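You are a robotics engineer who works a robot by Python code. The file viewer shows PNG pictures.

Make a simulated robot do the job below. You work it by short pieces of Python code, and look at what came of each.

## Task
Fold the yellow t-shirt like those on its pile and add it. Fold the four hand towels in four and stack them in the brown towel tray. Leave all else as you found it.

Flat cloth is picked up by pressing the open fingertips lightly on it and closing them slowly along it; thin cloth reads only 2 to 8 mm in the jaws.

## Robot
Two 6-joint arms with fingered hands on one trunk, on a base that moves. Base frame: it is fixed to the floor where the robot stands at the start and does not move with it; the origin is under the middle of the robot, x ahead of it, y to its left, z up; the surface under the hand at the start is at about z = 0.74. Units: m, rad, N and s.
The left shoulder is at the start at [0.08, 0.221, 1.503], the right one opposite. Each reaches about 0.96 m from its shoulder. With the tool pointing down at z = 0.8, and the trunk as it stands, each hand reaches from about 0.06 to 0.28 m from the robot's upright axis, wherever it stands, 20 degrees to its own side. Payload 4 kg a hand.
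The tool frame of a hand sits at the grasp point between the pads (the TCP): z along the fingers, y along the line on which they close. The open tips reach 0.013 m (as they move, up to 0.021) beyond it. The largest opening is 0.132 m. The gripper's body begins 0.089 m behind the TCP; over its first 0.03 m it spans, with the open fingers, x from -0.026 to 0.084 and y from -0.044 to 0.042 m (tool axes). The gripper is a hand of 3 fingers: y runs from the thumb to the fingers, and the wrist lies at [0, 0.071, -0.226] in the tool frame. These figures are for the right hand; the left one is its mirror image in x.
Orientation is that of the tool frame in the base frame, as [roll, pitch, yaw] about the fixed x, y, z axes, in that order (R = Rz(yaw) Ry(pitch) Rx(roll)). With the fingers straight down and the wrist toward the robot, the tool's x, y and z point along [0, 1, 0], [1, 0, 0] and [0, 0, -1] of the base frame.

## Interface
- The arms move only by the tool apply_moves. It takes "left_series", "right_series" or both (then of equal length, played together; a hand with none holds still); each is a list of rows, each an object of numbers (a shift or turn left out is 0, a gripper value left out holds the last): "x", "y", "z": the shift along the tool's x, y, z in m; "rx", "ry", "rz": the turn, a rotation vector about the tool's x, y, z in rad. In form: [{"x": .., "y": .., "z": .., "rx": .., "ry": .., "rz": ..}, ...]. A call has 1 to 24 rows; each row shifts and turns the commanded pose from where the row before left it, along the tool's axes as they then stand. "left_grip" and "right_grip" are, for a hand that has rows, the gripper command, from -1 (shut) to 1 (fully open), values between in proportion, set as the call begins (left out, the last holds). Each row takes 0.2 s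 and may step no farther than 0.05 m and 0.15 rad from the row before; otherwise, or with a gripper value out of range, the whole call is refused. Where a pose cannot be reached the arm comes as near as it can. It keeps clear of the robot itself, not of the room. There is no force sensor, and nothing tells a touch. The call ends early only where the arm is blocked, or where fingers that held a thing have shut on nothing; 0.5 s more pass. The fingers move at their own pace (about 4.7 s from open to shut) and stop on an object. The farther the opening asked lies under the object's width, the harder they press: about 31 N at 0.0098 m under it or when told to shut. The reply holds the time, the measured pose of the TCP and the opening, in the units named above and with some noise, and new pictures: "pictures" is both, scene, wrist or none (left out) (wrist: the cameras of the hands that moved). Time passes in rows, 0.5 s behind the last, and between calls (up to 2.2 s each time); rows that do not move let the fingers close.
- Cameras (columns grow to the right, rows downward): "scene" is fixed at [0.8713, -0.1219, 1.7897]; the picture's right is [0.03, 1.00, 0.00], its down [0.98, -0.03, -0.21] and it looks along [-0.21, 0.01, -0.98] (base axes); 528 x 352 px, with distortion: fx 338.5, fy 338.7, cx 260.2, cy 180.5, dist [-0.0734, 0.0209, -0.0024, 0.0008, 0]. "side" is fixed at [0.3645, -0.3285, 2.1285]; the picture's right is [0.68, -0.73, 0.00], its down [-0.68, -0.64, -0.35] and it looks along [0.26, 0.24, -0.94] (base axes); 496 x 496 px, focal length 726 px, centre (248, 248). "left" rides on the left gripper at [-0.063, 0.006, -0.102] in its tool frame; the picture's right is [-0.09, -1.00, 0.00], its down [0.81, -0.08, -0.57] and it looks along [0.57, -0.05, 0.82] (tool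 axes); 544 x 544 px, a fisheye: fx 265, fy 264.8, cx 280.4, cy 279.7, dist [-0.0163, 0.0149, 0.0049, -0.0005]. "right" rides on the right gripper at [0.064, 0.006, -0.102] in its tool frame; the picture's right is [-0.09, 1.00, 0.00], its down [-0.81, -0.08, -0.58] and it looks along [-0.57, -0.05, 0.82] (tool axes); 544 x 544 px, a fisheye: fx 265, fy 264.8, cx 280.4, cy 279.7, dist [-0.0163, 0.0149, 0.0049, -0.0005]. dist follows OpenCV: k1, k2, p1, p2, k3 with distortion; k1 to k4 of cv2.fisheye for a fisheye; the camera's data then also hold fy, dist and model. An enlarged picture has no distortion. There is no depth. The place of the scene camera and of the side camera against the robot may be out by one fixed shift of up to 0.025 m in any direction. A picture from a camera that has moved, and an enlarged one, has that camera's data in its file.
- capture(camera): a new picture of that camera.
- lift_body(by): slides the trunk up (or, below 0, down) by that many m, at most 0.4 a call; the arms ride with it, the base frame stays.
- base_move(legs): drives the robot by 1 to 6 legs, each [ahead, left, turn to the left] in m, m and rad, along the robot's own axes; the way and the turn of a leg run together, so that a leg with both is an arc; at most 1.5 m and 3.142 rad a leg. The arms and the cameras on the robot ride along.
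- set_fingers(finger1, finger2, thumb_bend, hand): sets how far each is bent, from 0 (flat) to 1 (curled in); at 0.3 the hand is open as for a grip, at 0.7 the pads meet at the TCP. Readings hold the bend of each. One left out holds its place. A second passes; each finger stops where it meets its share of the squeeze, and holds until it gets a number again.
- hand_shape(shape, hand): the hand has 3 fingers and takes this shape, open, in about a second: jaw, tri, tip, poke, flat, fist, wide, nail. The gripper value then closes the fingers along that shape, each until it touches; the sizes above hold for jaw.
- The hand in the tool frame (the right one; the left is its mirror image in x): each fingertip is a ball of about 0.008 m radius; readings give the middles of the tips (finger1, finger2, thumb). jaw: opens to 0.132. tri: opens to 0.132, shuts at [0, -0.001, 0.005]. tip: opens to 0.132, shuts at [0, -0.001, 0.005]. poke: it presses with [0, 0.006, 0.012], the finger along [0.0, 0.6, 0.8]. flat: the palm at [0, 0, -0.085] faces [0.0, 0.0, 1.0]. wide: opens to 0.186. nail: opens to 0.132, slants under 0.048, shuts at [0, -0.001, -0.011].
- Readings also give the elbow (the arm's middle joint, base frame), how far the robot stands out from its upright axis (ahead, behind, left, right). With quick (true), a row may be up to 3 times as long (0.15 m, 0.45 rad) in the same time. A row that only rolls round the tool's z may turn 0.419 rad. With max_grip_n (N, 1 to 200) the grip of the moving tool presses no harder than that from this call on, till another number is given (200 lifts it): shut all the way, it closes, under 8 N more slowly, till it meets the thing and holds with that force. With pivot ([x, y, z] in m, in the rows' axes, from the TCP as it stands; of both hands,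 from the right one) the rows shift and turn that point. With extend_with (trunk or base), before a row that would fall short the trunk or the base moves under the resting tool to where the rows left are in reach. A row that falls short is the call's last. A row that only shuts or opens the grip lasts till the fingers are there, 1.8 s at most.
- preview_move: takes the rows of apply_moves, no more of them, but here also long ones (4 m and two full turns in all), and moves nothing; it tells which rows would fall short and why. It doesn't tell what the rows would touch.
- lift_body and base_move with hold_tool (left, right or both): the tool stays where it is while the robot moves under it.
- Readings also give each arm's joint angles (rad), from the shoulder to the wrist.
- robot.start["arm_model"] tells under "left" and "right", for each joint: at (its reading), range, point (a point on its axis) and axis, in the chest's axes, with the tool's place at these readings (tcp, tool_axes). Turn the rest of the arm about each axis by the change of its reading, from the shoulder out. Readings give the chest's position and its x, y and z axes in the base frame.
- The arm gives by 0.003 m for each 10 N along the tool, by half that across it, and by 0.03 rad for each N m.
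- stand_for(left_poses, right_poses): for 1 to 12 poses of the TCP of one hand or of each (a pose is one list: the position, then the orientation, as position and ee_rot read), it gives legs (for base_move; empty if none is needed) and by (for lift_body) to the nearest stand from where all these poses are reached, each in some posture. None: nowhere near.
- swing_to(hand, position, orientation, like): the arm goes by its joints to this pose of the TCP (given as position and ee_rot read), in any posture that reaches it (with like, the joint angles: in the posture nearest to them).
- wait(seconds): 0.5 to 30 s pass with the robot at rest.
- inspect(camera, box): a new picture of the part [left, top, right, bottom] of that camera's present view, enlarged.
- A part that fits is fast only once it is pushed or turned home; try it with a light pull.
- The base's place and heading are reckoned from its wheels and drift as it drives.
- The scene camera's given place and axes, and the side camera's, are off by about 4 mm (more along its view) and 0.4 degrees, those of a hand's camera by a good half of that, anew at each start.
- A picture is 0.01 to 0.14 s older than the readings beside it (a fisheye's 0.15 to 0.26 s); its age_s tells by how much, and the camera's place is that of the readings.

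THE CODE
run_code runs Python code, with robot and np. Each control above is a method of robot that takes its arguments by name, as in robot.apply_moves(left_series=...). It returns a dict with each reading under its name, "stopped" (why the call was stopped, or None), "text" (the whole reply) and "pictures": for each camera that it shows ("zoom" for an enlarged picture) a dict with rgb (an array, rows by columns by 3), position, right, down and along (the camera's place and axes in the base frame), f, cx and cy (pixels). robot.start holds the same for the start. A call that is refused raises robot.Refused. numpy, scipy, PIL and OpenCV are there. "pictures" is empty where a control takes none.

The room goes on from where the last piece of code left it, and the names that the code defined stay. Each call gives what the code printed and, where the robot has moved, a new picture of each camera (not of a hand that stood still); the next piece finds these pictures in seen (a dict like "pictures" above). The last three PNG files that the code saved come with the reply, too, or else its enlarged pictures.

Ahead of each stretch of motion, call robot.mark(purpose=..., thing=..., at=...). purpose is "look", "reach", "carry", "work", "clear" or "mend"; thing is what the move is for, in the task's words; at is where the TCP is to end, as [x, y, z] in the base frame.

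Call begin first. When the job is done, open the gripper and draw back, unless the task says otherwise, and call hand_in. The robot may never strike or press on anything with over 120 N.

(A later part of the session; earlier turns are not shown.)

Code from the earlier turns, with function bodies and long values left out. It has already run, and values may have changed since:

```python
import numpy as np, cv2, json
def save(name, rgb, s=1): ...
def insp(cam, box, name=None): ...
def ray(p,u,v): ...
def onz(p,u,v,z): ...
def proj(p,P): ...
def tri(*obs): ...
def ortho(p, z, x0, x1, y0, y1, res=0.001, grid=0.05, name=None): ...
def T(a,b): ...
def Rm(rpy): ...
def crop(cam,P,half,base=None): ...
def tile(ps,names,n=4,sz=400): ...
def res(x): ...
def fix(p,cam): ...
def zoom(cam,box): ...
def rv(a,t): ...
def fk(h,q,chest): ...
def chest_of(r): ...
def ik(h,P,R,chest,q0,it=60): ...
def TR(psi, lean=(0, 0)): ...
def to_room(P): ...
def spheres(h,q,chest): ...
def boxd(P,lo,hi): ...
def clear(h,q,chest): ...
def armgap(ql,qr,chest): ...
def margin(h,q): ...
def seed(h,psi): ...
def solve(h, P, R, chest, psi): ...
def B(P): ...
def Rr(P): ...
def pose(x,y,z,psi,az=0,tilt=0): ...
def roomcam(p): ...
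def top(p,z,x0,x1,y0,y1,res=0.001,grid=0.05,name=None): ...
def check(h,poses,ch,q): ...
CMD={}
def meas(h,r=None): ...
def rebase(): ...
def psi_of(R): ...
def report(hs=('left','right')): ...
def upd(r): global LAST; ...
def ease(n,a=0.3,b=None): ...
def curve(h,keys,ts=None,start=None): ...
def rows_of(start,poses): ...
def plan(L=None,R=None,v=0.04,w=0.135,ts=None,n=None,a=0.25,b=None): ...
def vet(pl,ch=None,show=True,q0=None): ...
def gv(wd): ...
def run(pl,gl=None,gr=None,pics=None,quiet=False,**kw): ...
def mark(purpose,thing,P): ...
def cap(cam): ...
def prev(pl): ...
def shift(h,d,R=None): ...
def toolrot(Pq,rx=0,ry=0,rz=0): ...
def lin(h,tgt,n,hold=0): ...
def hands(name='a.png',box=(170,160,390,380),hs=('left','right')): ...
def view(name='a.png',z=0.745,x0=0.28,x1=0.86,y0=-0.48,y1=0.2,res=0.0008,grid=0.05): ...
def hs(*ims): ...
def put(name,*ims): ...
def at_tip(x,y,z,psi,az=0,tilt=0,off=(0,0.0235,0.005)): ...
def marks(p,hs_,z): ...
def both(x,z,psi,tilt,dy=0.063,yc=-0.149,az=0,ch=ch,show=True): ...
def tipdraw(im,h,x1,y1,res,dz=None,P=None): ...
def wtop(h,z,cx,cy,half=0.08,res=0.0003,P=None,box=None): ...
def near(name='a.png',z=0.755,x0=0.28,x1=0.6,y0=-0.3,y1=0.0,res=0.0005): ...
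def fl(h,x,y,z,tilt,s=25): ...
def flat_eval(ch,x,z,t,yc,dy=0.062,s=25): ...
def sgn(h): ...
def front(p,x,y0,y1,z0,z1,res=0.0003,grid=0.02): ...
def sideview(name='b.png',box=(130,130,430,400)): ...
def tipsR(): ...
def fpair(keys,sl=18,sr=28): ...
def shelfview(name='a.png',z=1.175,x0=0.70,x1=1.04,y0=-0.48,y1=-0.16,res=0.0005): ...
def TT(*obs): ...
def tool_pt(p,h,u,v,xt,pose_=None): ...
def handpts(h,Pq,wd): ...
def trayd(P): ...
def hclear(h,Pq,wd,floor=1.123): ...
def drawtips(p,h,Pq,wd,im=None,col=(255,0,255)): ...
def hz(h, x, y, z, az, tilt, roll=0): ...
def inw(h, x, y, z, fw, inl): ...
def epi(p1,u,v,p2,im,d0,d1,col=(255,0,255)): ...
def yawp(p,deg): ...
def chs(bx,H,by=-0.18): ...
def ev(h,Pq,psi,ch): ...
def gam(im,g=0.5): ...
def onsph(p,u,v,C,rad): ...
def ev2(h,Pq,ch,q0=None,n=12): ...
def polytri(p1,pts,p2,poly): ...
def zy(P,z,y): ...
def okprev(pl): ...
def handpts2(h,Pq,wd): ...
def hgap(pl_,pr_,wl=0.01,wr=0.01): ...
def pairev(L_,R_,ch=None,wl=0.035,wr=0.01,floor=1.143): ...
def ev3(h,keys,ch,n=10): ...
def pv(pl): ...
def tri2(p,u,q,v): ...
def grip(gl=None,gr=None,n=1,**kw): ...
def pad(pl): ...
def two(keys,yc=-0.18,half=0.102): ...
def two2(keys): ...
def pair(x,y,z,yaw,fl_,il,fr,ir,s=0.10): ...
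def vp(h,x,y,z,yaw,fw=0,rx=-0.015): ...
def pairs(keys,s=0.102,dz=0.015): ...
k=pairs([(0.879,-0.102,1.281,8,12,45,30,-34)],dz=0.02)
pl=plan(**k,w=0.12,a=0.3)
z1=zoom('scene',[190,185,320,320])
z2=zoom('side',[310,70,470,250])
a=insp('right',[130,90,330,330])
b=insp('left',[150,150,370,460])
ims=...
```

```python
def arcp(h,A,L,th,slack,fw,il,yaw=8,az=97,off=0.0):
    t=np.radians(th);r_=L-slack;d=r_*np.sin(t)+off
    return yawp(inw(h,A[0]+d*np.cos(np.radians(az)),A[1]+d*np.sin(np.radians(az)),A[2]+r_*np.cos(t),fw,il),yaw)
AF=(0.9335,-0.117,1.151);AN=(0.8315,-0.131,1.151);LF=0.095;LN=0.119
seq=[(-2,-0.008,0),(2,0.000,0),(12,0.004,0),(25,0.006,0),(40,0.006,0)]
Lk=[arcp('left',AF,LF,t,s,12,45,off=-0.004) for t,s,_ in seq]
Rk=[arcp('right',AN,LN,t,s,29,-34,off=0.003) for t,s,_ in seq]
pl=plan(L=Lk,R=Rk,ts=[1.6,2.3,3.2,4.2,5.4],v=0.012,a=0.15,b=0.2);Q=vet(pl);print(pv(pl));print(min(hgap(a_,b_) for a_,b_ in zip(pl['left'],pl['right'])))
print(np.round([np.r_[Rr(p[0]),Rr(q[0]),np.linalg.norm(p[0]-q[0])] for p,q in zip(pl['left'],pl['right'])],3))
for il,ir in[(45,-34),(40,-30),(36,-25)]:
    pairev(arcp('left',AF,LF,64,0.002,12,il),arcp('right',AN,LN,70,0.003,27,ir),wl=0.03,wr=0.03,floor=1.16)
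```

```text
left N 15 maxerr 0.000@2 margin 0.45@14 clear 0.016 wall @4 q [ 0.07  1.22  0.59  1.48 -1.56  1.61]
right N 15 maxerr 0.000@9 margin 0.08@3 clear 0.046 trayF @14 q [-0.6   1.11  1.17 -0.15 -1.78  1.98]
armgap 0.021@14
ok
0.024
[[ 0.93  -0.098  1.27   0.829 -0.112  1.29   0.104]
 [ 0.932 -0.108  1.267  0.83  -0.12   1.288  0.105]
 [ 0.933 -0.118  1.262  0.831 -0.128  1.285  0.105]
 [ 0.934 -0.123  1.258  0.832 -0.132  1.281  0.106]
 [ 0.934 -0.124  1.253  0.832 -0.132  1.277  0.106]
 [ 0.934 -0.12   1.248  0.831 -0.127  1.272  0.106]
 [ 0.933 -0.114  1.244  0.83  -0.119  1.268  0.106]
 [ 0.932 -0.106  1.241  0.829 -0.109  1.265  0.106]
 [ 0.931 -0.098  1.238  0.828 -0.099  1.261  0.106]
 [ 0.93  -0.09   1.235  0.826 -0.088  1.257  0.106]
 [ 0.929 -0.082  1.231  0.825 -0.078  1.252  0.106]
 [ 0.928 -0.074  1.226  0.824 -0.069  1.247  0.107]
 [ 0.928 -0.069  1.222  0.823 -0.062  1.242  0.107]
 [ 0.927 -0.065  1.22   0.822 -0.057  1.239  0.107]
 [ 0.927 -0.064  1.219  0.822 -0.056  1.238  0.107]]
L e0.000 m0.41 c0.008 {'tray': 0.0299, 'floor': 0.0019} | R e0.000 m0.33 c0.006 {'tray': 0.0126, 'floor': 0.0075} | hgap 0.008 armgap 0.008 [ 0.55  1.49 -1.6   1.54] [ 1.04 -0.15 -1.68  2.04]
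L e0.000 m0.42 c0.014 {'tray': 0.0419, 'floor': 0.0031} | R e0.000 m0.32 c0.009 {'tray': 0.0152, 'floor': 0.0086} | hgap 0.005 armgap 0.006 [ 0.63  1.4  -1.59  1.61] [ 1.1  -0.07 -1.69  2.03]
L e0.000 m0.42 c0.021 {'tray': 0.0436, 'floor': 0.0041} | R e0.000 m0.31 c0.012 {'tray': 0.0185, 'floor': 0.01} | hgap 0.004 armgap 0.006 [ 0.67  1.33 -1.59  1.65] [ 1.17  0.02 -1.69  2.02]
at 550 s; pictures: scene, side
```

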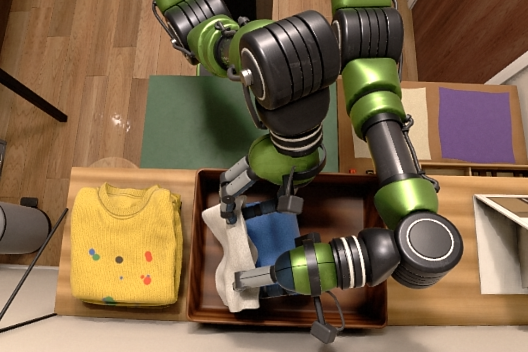

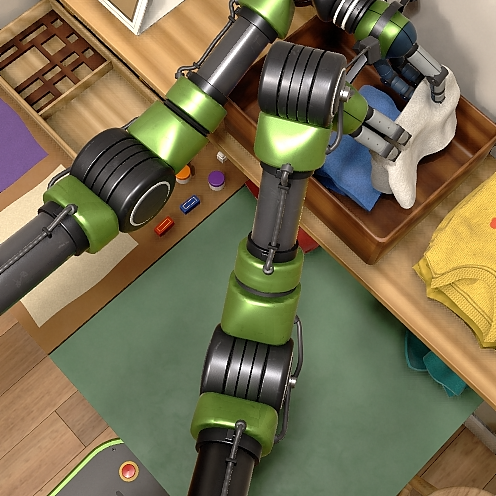

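```python
mark('carry','white hand towel',pl['left'][-1][0])
r=run(pl)
z1=zoom('scene',[190,185,320,320]); z2=zoom('side',[310,70,470,250]);a=insp('right',[110,70,330,330]);b=insp('left',[130,130,370,460])
put('a.png',gam(z1['rgb'],0.8),z2['rgb']);put('b.png',gam(a['rgb'],0.6),gam(b['rgb'],0.6))
```

```text
left [ 0.9273 -0.0632  1.2191] psi 87 err mm [ 0.3  1.  -0.1] rot [0.003 0.002 0.006] w 0.0113 [0.71, 0.71, 0.66] tipz [1.2146 1.2089 1.2268]
right [ 0.8213 -0.054   1.2397] psi -100 err mm [-1.   1.9  2.1] rot [0.    0.004 0.003] w 0.0079 [0.67, 0.67, 0.68] tipz [1.2465 1.237  1.2353]
t 553.6 chest [0.1016, -0.1785, 1.3733] stopped None
at 554 s; pictures: scene, right, left, side, a.png, b.png
```

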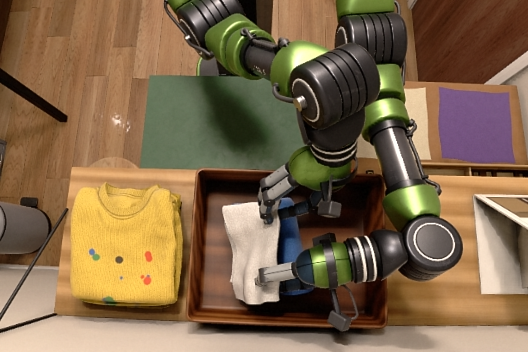

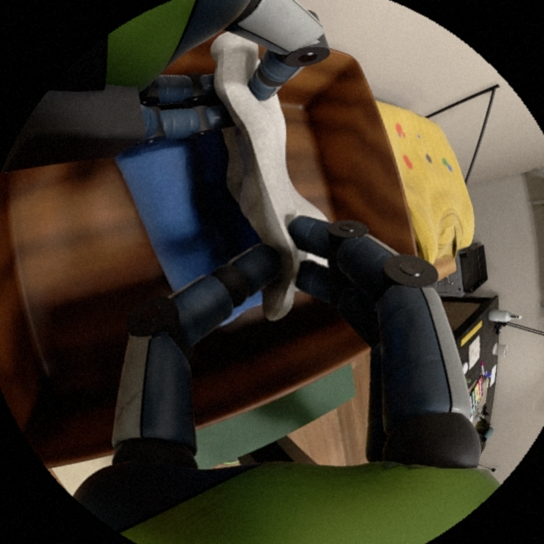

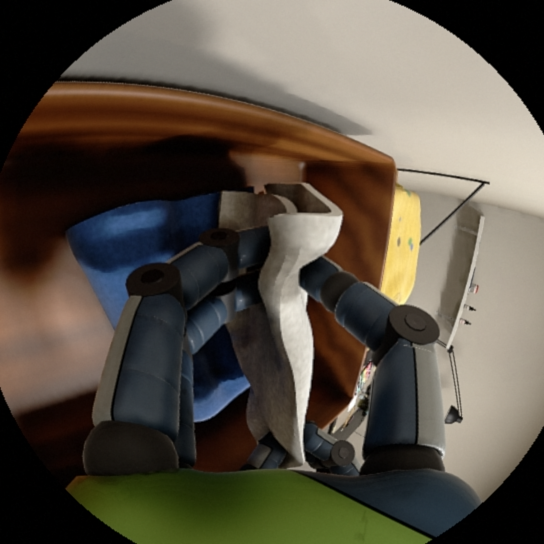

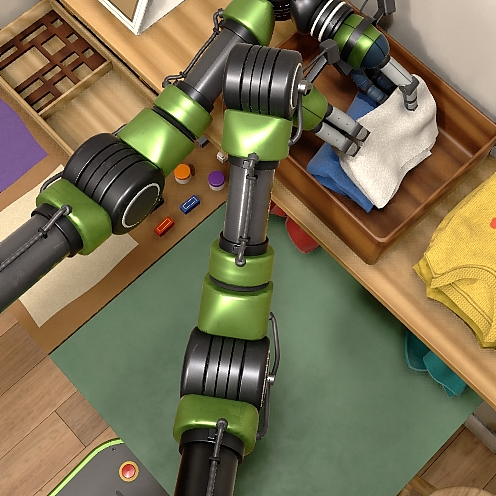

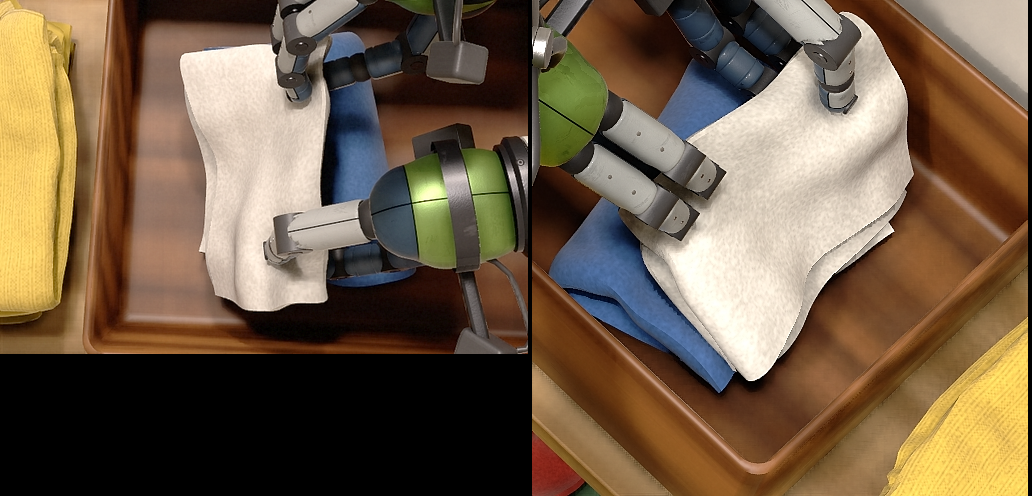

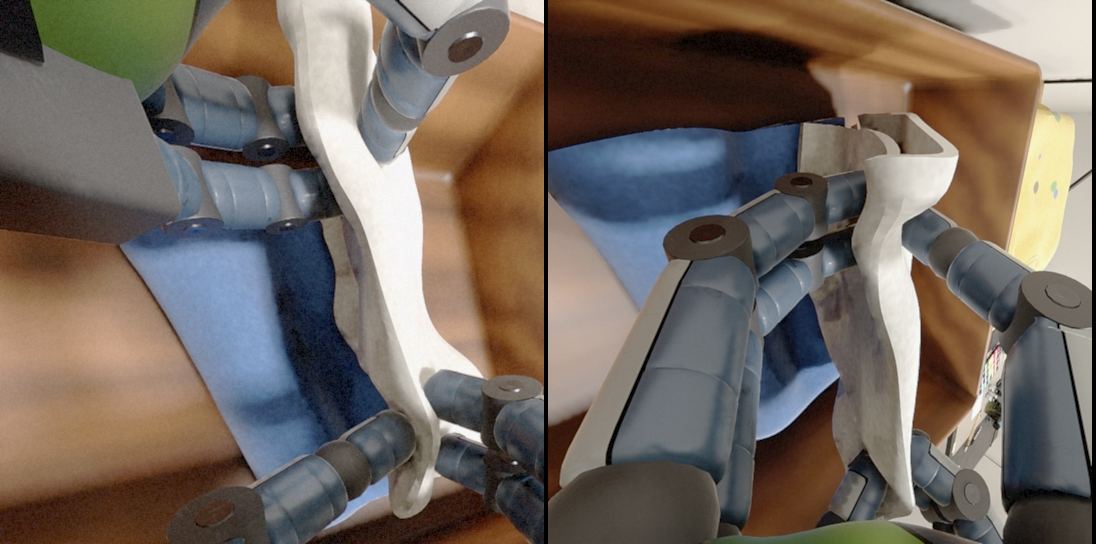

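```python
b=insp('left',[190,160,350,270]);z1=zoom('scene',[215,265,295,320]);z2=zoom('side',[390,70,460,170])
put('a.png',gam(b['rgb'],0.6),gam(z1['rgb'],0.6));put('b.png',gam(z2['rgb'],0.8))
print(np.round(Rr(np.array(b['position'])),3))
```

```text
[0.964 0.019 1.3  ]
at 554 s; pictures: a.png, b.png
```

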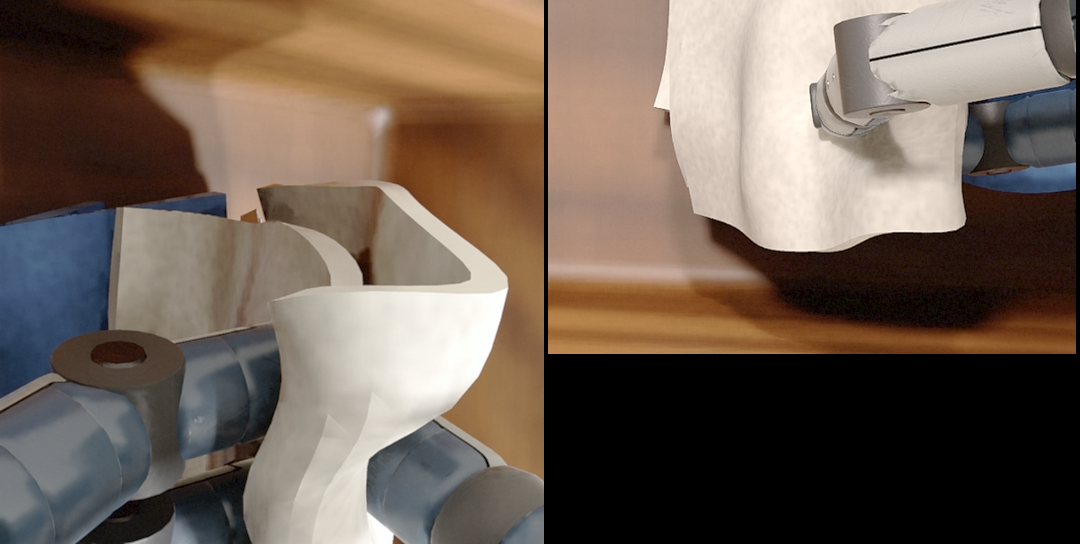

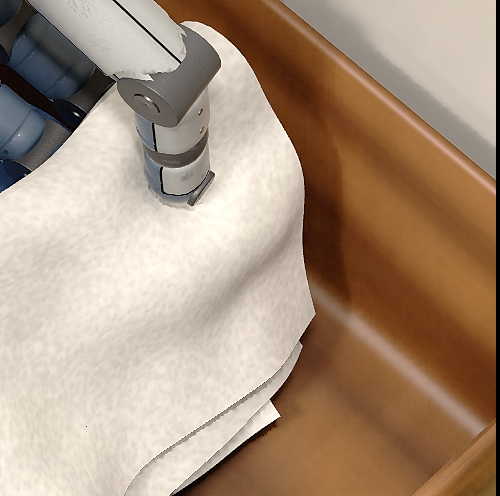

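```python
for z in(1.15,1.16,1.17):
    print(z,[np.round(Rr(onz(b,u,v,z)),3) for u,v in[(118,208),(110,330),(226,193),(260,190),(250,214)]])
a=insp('right',[190,100,300,260]);put('a.png',gam(a['rgb'],0.5))
put('b.png',top(dict(a,rgb=gam(a['rgb'],0.5)),1.154,0.78,1.0,-0.17,0.0,0.0005,0.02),top(dict(cap('left'),rgb=gam(cap('left')['rgb'],0.5)),1.154,0.78,1.0,-0.17,0.0,0.0005,0.02),top(zoom('scene',[200,185,320,320]),1.16,0.78,1.0,-0.17,0.0,0.0005,0.02))
```

```text
1.15 [array([ 0.958, -0.076,  1.15 ]), array([ 0.934, -0.073,  1.15 ]), array([ 0.962, -0.104,  1.15 ]), array([ 0.962, -0.114,  1.15 ]), array([ 0.957, -0.111,  1.15 ])]
1.16 [array([ 0.958, -0.07 ,  1.16 ]), array([ 0.936, -0.067,  1.16 ]), array([ 0.962, -0.096,  1.16 ]), array([ 0.963, -0.105,  1.16 ]), array([ 0.958, -0.103,  1.16 ])]
1.17 [array([ 0.959, -0.063,  1.17 ]), array([ 0.938, -0.061,  1.17 ]), array([ 0.962, -0.088,  1.17 ]), array([ 0.963, -0.096,  1.17 ]), array([ 0.958, -0.094,  1.17 ])]
at 554 s; pictures: a.png, b.png
```

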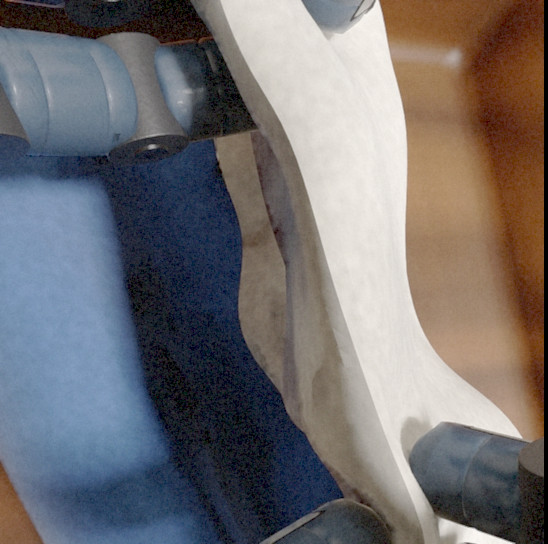

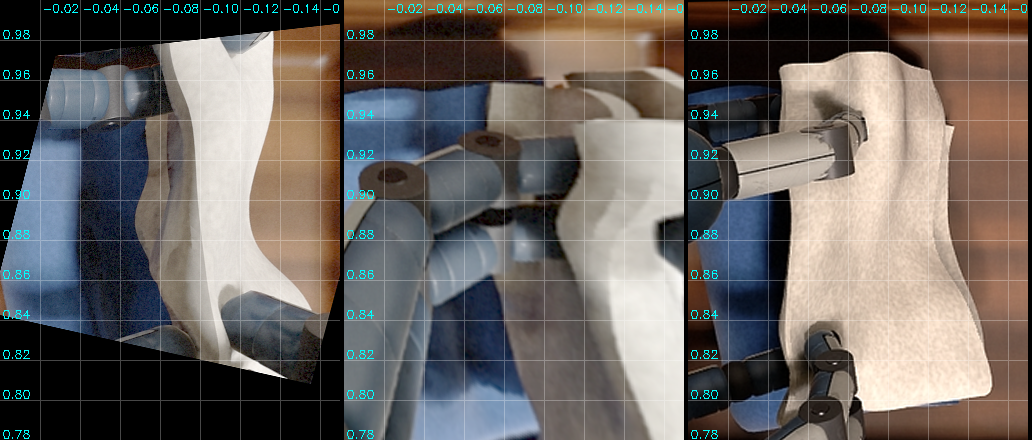

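```python
def LP(y,z,il,fw=12):return yawp(inw('left',0.9335-(y+0.117)*np.tan(np.radians(7)),y,z,fw,il),8)
Lk=[LP(-0.080,1.230,41),LP(-0.105,1.235,36),LP(-0.128,1.234,32)]
Rk=[arcp('right',AN,LN,t,s,29,il,off=0.003) for t,s,il in[(30,0.006,-29),(17,0.006,-23),(5,0.007,-18)]]
pl=plan(L=Lk,R=Rk,ts=[1,2,3],v=0.014,a=0.3);Q=vet(pl);print(pv(pl));print([hgap(a_,b_) for a_,b_ in zip(pl['left'],pl['right'])])
print(np.round([np.r_[Rr(p[0]),Rr(q[0]),np.linalg.norm(p[0]-q[0])] for p,q in zip(pl['left'],pl['right'])],3))
```

```text
left N 9 maxerr 0.000@1 margin 0.45@0 clear 0.016 wall @8 q [-0.06  1.28  0.64  1.2  -1.48  1.75]
right N 9 maxerr 0.000@7 margin 0.11@8 clear 0.047 trayF @0 q [-0.41  1.05  1.45  0.23 -1.9   1.93]
armgap 0.021@2
ok
[0.024, 0.024, 0.023, 0.023, 0.023, 0.023, 0.024, 0.024, 0.024]
[[ 0.927 -0.065  1.22   0.822 -0.057  1.239  0.107]
 [ 0.928 -0.069  1.224  0.823 -0.061  1.242  0.107]
 [ 0.928 -0.076  1.228  0.824 -0.068  1.247  0.107]
 [ 0.93  -0.086  1.232  0.825 -0.077  1.252  0.107]
 [ 0.931 -0.098  1.234  0.826 -0.089  1.257  0.108]
 [ 0.933 -0.11   1.235  0.828 -0.1    1.26   0.108]
 [ 0.934 -0.12   1.235  0.829 -0.11   1.262  0.109]
 [ 0.935 -0.126  1.234  0.83  -0.116  1.263  0.109]
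 [ 0.935 -0.128  1.234  0.83  -0.118  1.263  0.109]]
at 554 s; pictures: scene, side
```

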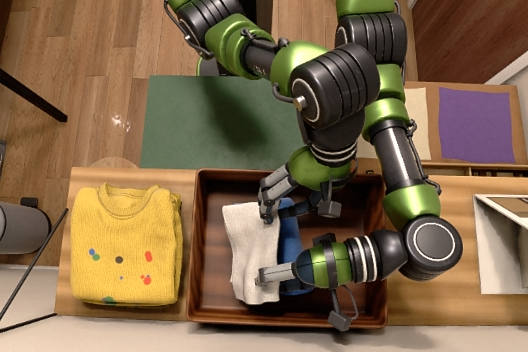

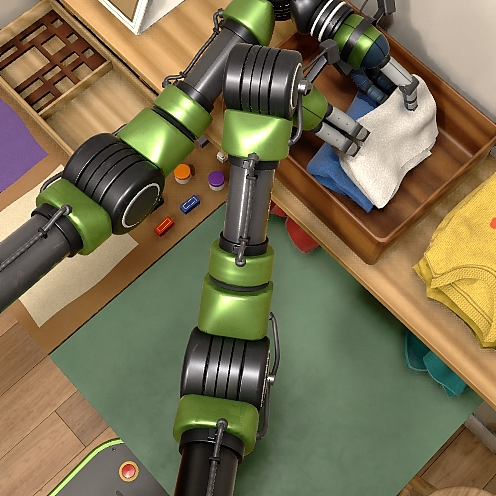

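```python
Lk=[LP(-0.080,1.231,41),LP(-0.108,1.238,36),LP(-0.138,1.234,32)]
Rk=[arcp('right',(0.8335,-0.131,1.151),LN,t,s,29,il,off=0.003) for t,s,il in[(30,0.006,-29),(15,0.006,-23),(-1,0.007,-18)]]
pl=plan(L=Lk,R=Rk,ts=[1,2,3],v=0.014,a=0.3);assert okprev(pl)
print([round(float(np.linalg.norm(p[0]-q[0])),3) for p,q in zip(pl['left'],pl['right'])])
mark('mend','white hand towel',pl['left'][-1][0])
r=run(pl)
z1=zoom('scene',[190,185,320,320]); z2=zoom('side',[330,70,490,250]);a=insp('right',[110,70,330,330]);b=insp('left',[130,130,370,460])
put('a.png',gam(z1['rgb'],0.8),z2['rgb']);put('b.png',gam(a['rgb'],0.6),gam(b['rgb'],0.6))
```

```text
[0.106, 0.106, 0.105, 0.105, 0.105, 0.105, 0.106, 0.106, 0.107, 0.107]
left [ 0.9357 -0.1371  1.2346] psi 91 err mm [-0.4  0.9  0.6] rot [-0.005 -0.003  0.002] w 0.0113 [0.71, 0.71, 0.66] tipz [1.2301 1.2252 1.2392]
right [ 0.8324 -0.1287  1.2647] psi -91 err mm [-1.   1.3  1.7] rot [-0.    -0.001  0.002] w 0.0077 [0.68, 0.68, 0.68] tipz [1.2684 1.2581 1.2602]
t 556.2 chest [0.1018, -0.1792, 1.3733] stopped None
at 557 s; pictures: scene, right, left, side, a.png, b.png
```

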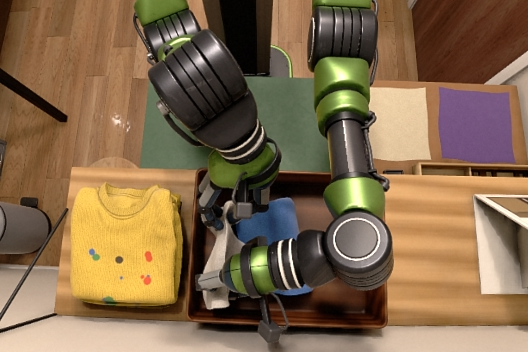

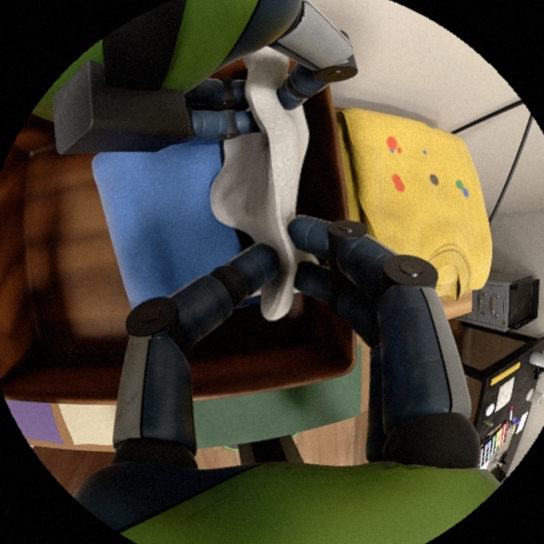

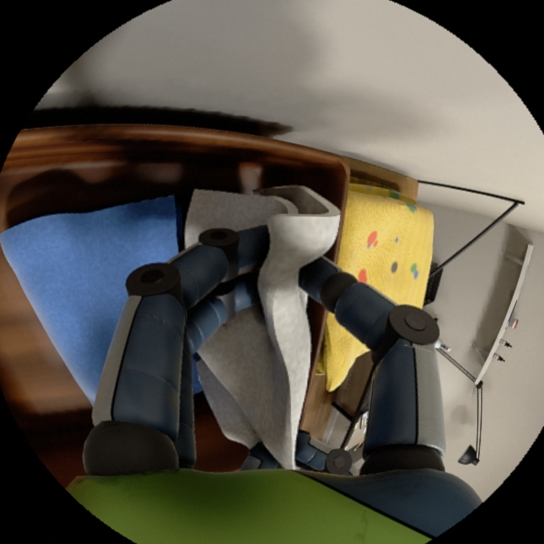

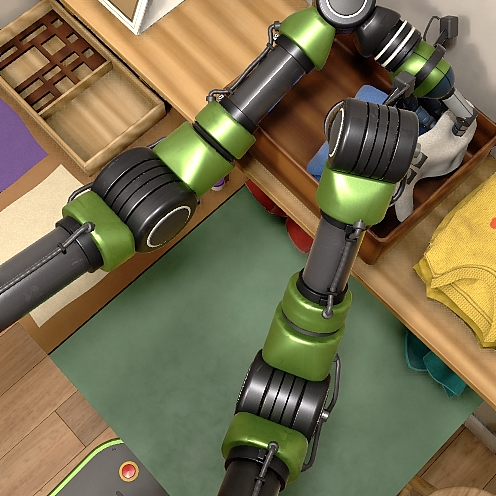

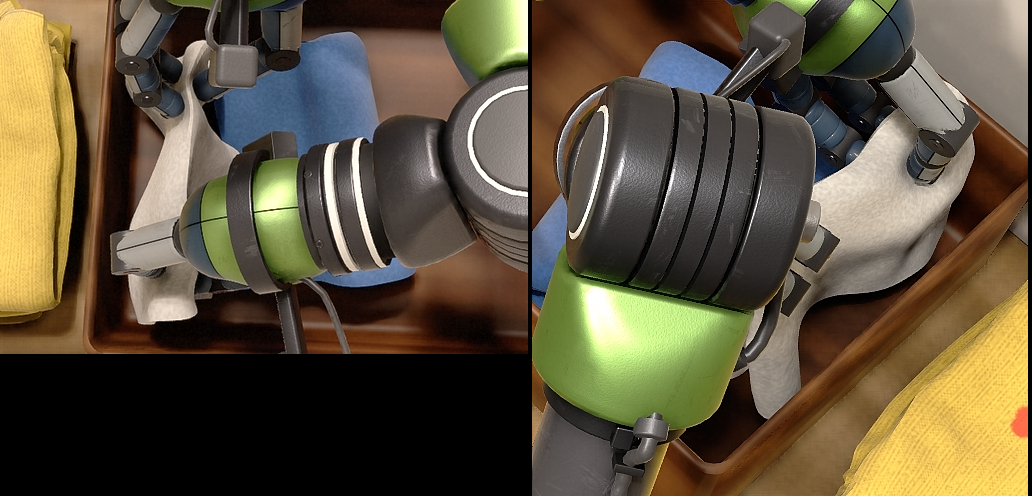

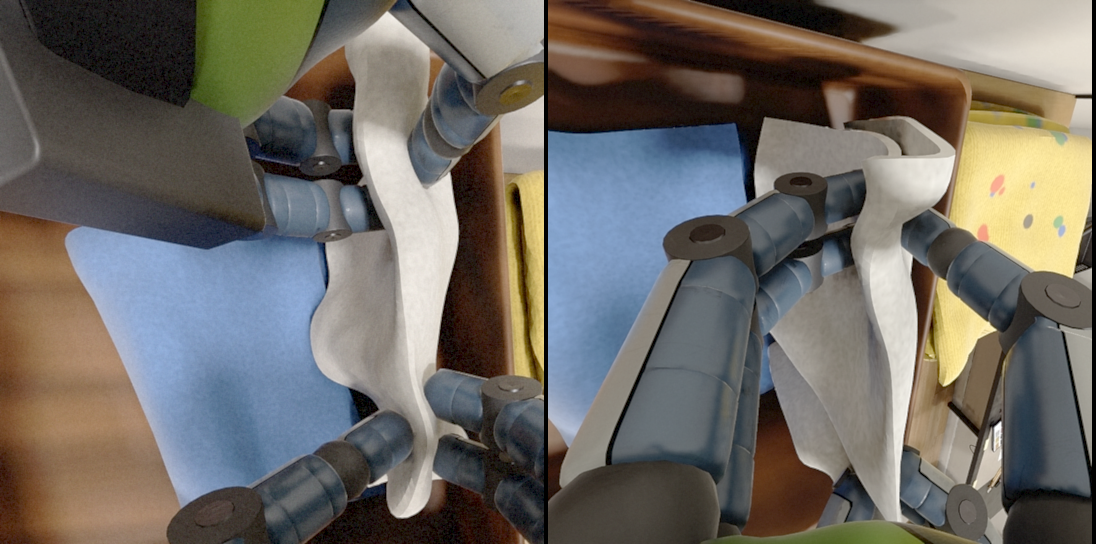

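```python
Lk=[LP(-0.152,1.233,33)]
Rk=[arcp('right',(0.8335,-0.131,1.151),LN,-7,0.008,29,-22,off=0.003)]
pl=plan(L=Lk,R=Rk,n=3);assert okprev(pl);vet(pl)
print(hclear('left',Lk[0],0.012),hclear('right',Rk[0],0.01),np.linalg.norm(Lk[0][0]-Rk[0][0]))
mark('mend','white hand towel',pl['left'][-1][0])
r=run(pl)
a=insp('right',[150,100,330,300]);b=insp('left',[130,130,370,460])
put('b.png',gam(a['rgb'],0.55),gam(b['rgb'],0.55))
```

```text
left N 3 maxerr 0.000@1 margin 0.55@0 clear 0.013 wall @2 q [-0.09  1.3   0.6   1.21 -1.44  1.73]
right N 3 maxerr 0.000@0 margin 0.09@2 clear 0.073 trayR @2 q [-0.4   1.04  1.45  0.17 -1.92  1.9 ]
armgap 0.018@2
{'tray': 0.0119, 'floor': 0.0879} {'tray': 0.0324, 'floor': 0.1219} 0.10731730009779664
left [ 0.9378 -0.1511  1.2338] psi 91 err mm [0.  0.9 0.8] rot [0.002 0.004 0.004] w 0.0113 [0.71, 0.71, 0.66] tipz [1.2292 1.2244 1.2385]
right [ 0.8342 -0.1406  1.2635] psi -93 err mm [-0.6  0.9  2.3] rot [0.001 0.003 0.003] w 0.0077 [0.68, 0.68, 0.68] tipz [1.2679 1.2577 1.2585]
t 557.6 chest [0.1018, -0.1795, 1.3733] stopped None
at 558 s; pictures: scene, right, left, side, b.png
```

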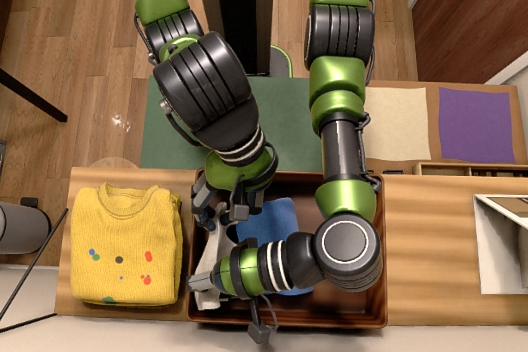

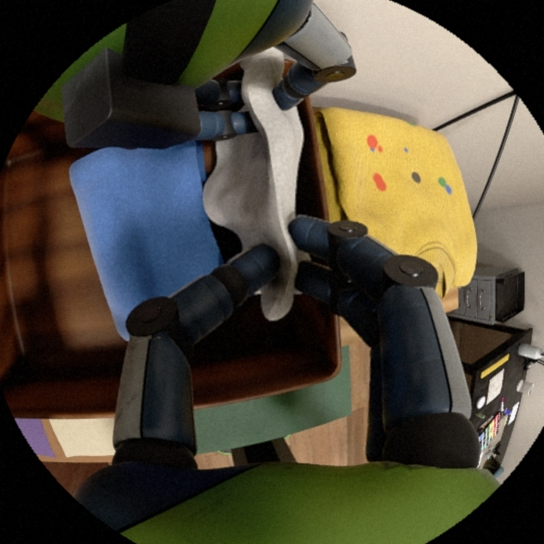

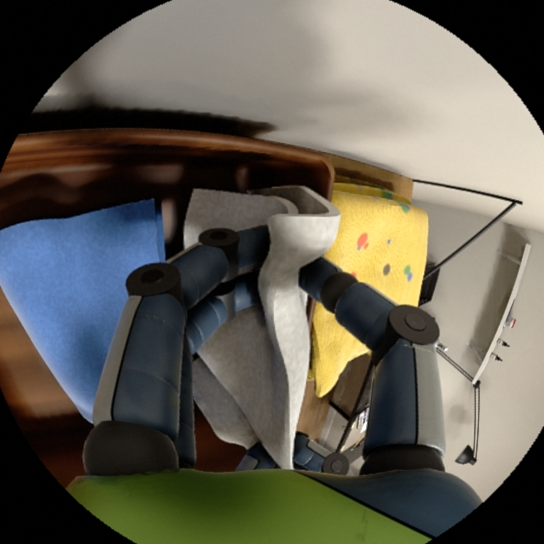

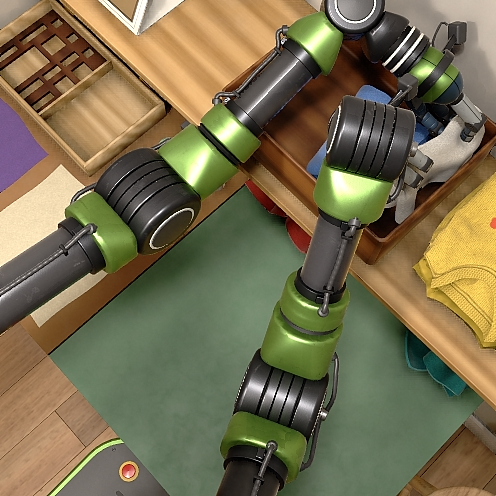

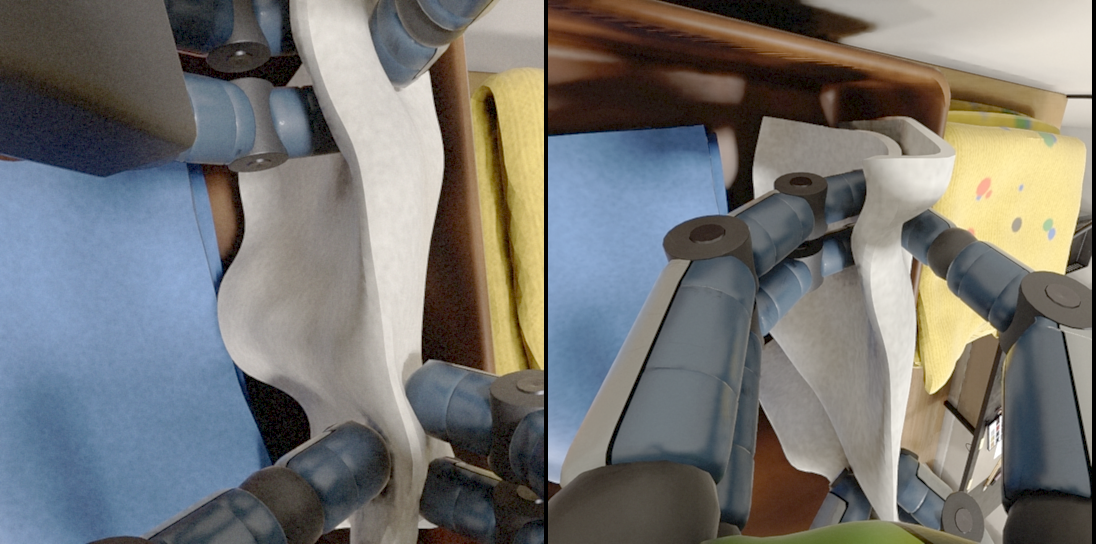

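```python
def RP(y,z,il,fw=29):return yawp(inw('right',0.8335-(y+0.131)*np.tan(np.radians(7)),y,z,fw,il),8)
Lk=[LP(-0.152,1.219,33),LP(-0.125,1.217,35),LP(-0.095,1.219,38),LP(-0.068,1.219,40)]
Rk=[RP(-0.142,1.247,-22),RP(-0.118,1.245,-22),RP(-0.088,1.243,-21),RP(-0.060,1.238,-19)]
pl=plan(L=Lk,R=Rk,ts=[1,2,3,4],v=0.012,a=0.2);vet(pl);assert okprev(pl)
print(min(hclear('left',p,0.012)['tray'] for p in pl['left']),min(hgap(a_,b_) for a_,b_ in zip(pl['left'],pl['right'])),[round(float(np.linalg.norm(p[0]-q[0])),3) for p,q in zip(pl['left'],pl['right'])])
```

```text
left N 15 maxerr 0.000@6 margin 0.45@14 clear 0.013 wall @1 q [ 0.05  1.22  0.65  1.39 -1.55  1.66]
right N 15 maxerr 0.000@6 margin 0.09@0 clear 0.053 trayF @14 q [-0.51  1.05  1.34  0.15 -1.79  1.97]
armgap 0.018@0
0.0076 0.019 [0.107, 0.107, 0.107, 0.107, 0.107, 0.107, 0.107, 0.106, 0.106, 0.106, 0.105, 0.105, 0.105, 0.105, 0.105]
at 558 s; pictures: scene, side
```

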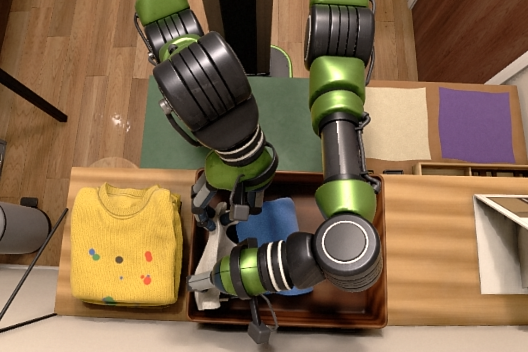

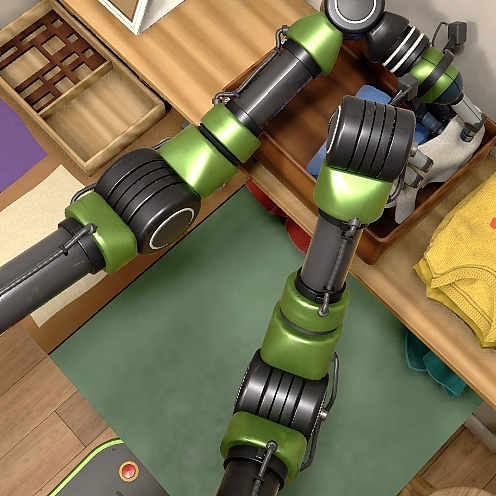

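```python
mark('carry','white hand towel',pl['left'][-1][0])
r=run(pl)
z1=zoom('scene',[190,185,320,320]); z2=zoom('side',[310,70,470,250]);a=insp('right',[130,70,330,330]);b=insp('left',[170,150,370,400])
put('a.png',gam(z1['rgb'],0.8),z2['rgb']);put('b.png',gam(a['rgb'],0.55),gam(b['rgb'],0.55))
```

```text
left [ 0.9279 -0.0675  1.2192] psi 88 err mm [0.5 0.5 0.2] rot [0.    0.001 0.001] w 0.0114 [0.71, 0.71, 0.66] tipz [1.2144 1.2093 1.2254]
right [ 0.8233 -0.058   1.2402] psi -92 err mm [-1.5  2.   2.2] rot [-0.004 -0.    -0.003] w 0.0077 [0.68, 0.68, 0.68] tipz [1.2441 1.2338 1.2355]
t 561.3 chest [0.1017, -0.1788, 1.3733] stopped None
at 561 s; pictures: scene, right, left, side, a.png, b.png
```

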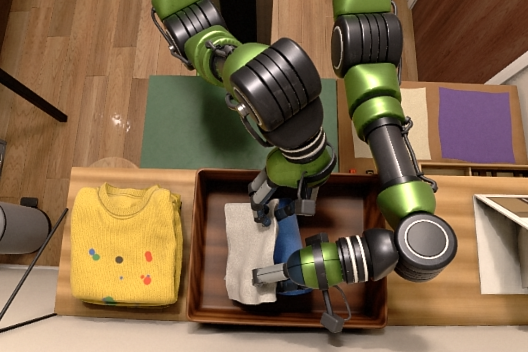

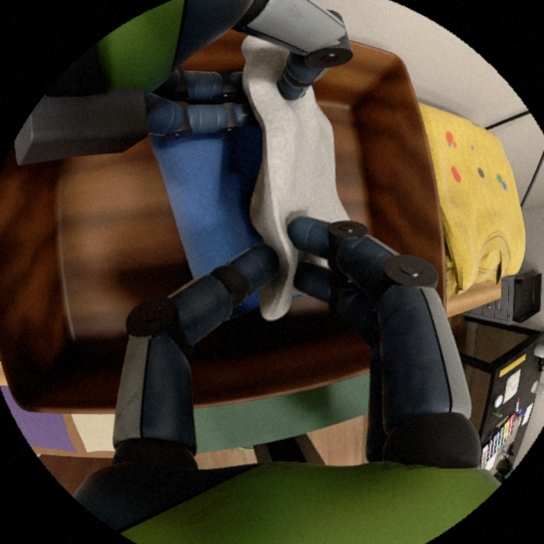

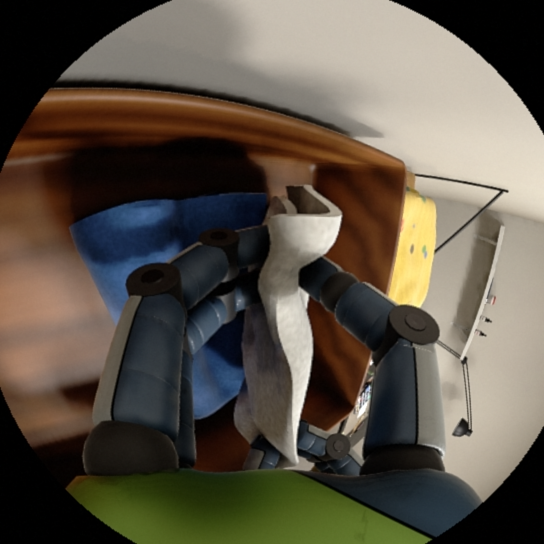

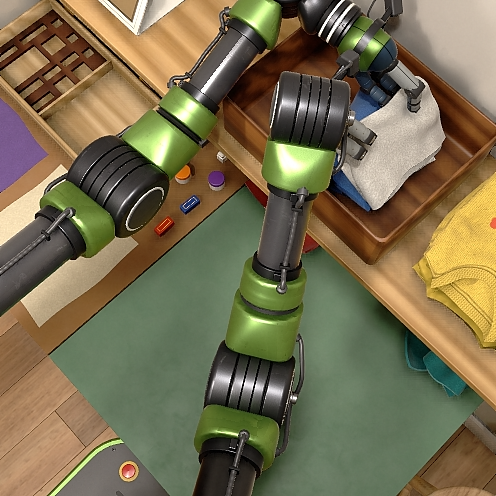

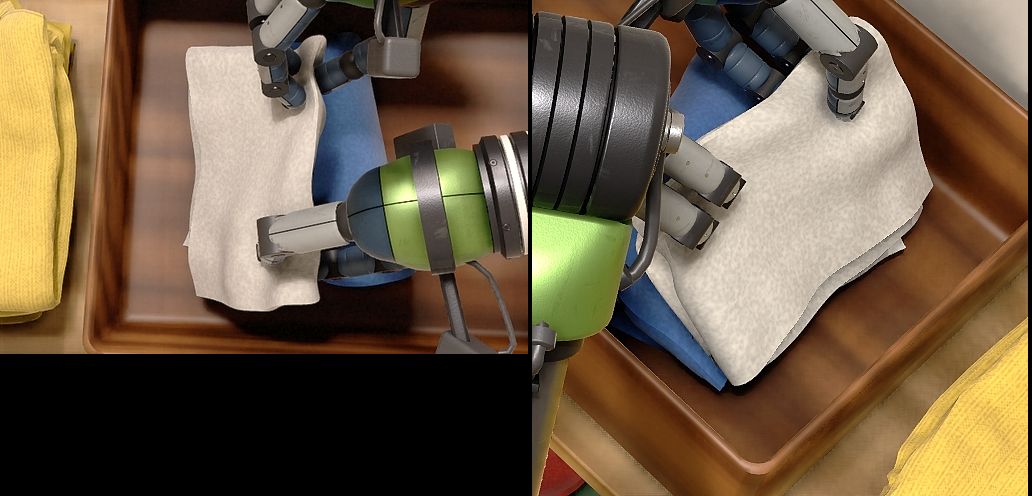

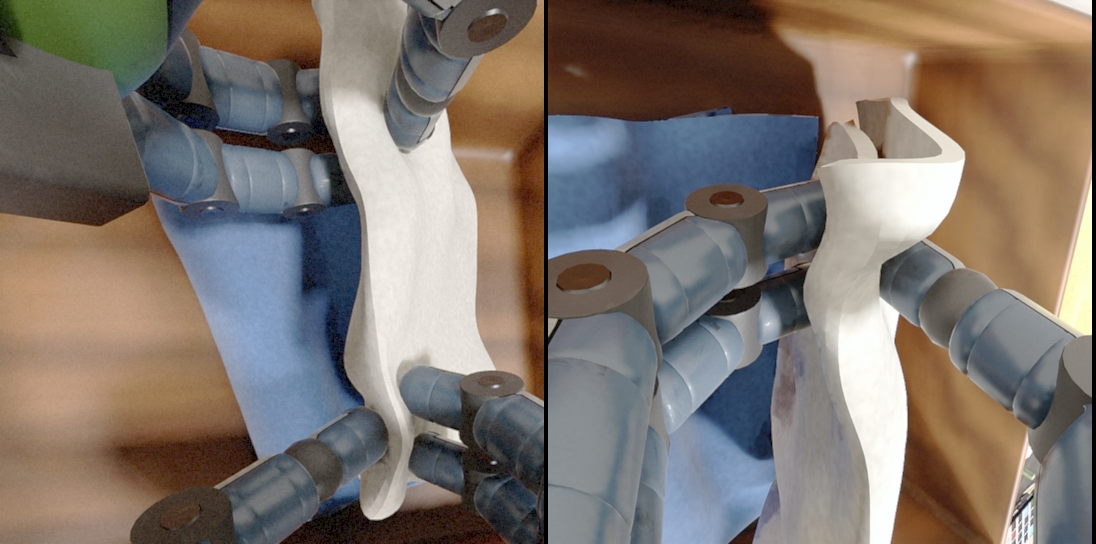

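```python
put('a.png',top(z1,1.157,0.76,1.0,-0.18,0.06,0.0005,0.02),top(z2,1.157,0.76,1.0,-0.18,0.06,0.0005,0.02))
for ir,fr in[(-15,30),(-8,28),(0,25)]:
    Lk=[LP(-0.049,1.218,41),LP(-0.034,1.206,42),LP(-0.025,1.194,42)]
    Rk=[RP(-0.046,1.233,-18),RP(-0.031,1.212,(ir-18)/2,fr),RP(-0.021,1.192,ir,fr)]
    pl=plan(L=Lk,R=Rk,ts=[1,2,3],v=0.012,a=0.25);vet(pl);print(pv(pl))
    pairev(Lk[-1],Rk[-1],wl=0.034,wr=0.03,floor=1.16)
    print([round(float(np.linalg.norm(p[0]-q[0])),3) for p,q in zip(pl['left'],pl['right'])])
```

```text
left N 10 maxerr 0.000@5 margin 0.40@9 clear 0.015 trayF @9 q [ 0.12  1.2   0.59  1.44 -1.6   1.58]
right N 10 maxerr 0.000@5 margin 0.22@0 clear 0.016 trayF @9 q [-0.54  0.98  1.32  0.18 -1.66  1.98]
armgap 0.031@0
ok
L e0.000 m0.40 c0.015 {'tray': 0.0416, 'floor': 0.0035} | R e0.000 m0.35 c0.016 {'tray': 0.0227, 'floor': 0.0147} | hgap 0.033 armgap 0.034 [ 0.59  1.44 -1.6   1.58] [ 1.33  0.18 -1.66  1.98]
[0.105, 0.104, 0.104, 0.103, 0.103, 0.102, 0.102, 0.102, 0.102, 0.102]
left N 10 maxerr 0.000@5 margin 0.40@9 clear 0.015 trayF @9 q [ 0.12  1.2   0.59  1.44 -1.6   1.58]
right N 10 maxerr 0.000@0 margin 0.22@0 clear 0.020 trayF @9 q [-0.49  0.97  1.35  0.34 -1.66  1.98]
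armgap 0.031@0
ok
L e0.000 m0.40 c0.015 {'tray': 0.0416, 'floor': 0.0035} | R e0.000 m0.35 c0.020 {'tray': 0.0271, 'floor': 0.0168} | hgap 0.037 armgap 0.037 [ 0.59  1.44 -1.6   1.58] [ 1.35  0.34 -1.66  1.98]
[0.105, 0.104, 0.104, 0.103, 0.103, 0.102, 0.102, 0.102, 0.102, 0.102]
left N 10 maxerr 0.000@5 margin 0.40@9 clear 0.015 trayF @9 q [ 0.12  1.2   0.59  1.44 -1.6   1.58]
right N 10 maxerr 0.000@0 margin 0.22@0 clear 0.025 trayF @9 q [-0.43  0.97  1.34  0.52 -1.65  1.98]
armgap 0.031@0
ok
L e0.000 m0.40 c0.015 {'tray': 0.0416, 'floor': 0.0035} | R e0.000 m0.35 c0.025 {'tray': 0.031, 'floor': 0.0144} | hgap 0.04 armgap 0.040 [ 0.59  1.44 -1.6   1.58] [ 1.34  0.52 -1.65  1.98]
[0.105, 0.104, 0.104, 0.103, 0.103, 0.102, 0.102, 0.102, 0.102, 0.102]
at 561 s; pictures: scene, side, a.png
```

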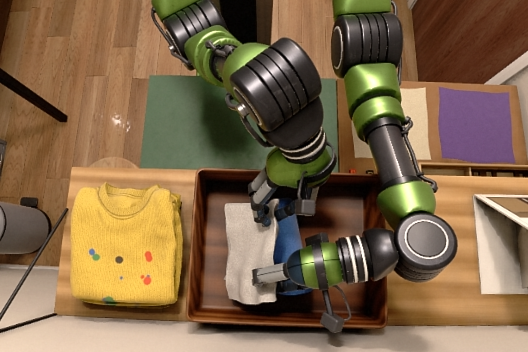

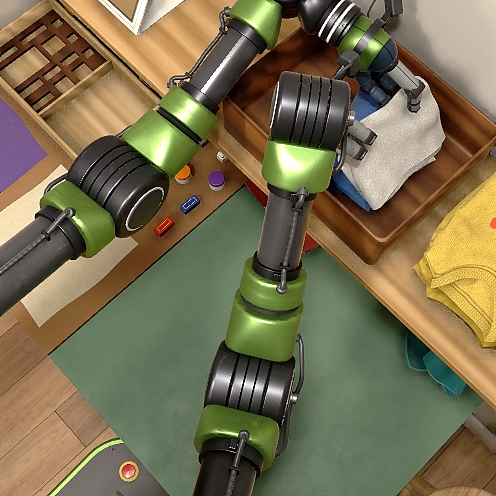

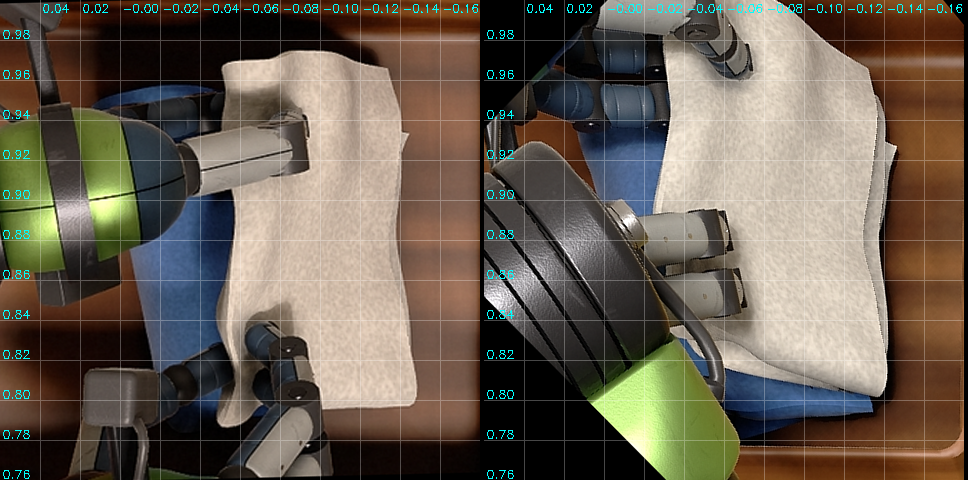

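```python
Lk=[LP(-0.048,1.218,41),LP(-0.033,1.206,42),LP(-0.024,1.194,42)]
Rk=[RP(-0.046,1.233,-18),RP(-0.031,1.212,-17,30),RP(-0.021,1.190,-16,30)]
pl=plan(L=Lk,R=Rk,ts=[1,2,3],v=0.012,a=0.25);assert okprev(pl)
mark('carry','white hand towel',pl['left'][-1][0])
r=run(pl)
z1=zoom('scene',[190,185,320,320]); z2=zoom('side',[310,70,470,250])
put('a.png',top(z1,1.16,0.76,1.0,-0.18,0.06,0.0005,0.02),top(z2,1.16,0.76,1.0,-0.18,0.06,0.0005,0.02))
```

```text
left [ 0.9228 -0.0243  1.1943] psi 87 err mm [ 0.7 -0.3  0.3] rot [ 0.003  0.002 -0.   ] w 0.0115 [0.71, 0.71, 0.66] tipz [1.1893 1.1843 1.2007]
right [ 0.8186 -0.0193  1.193 ] psi -90 err mm [-1.4  1.7  3. ] rot [-0.001 -0.001  0.004] w 0.0078 [0.68, 0.68, 0.68] tipz [1.1965 1.1858 1.1887]
t 564.5 chest [0.1015, -0.1785, 1.3733] stopped None
at 565 s; pictures: scene, right, left, side, a.png
```

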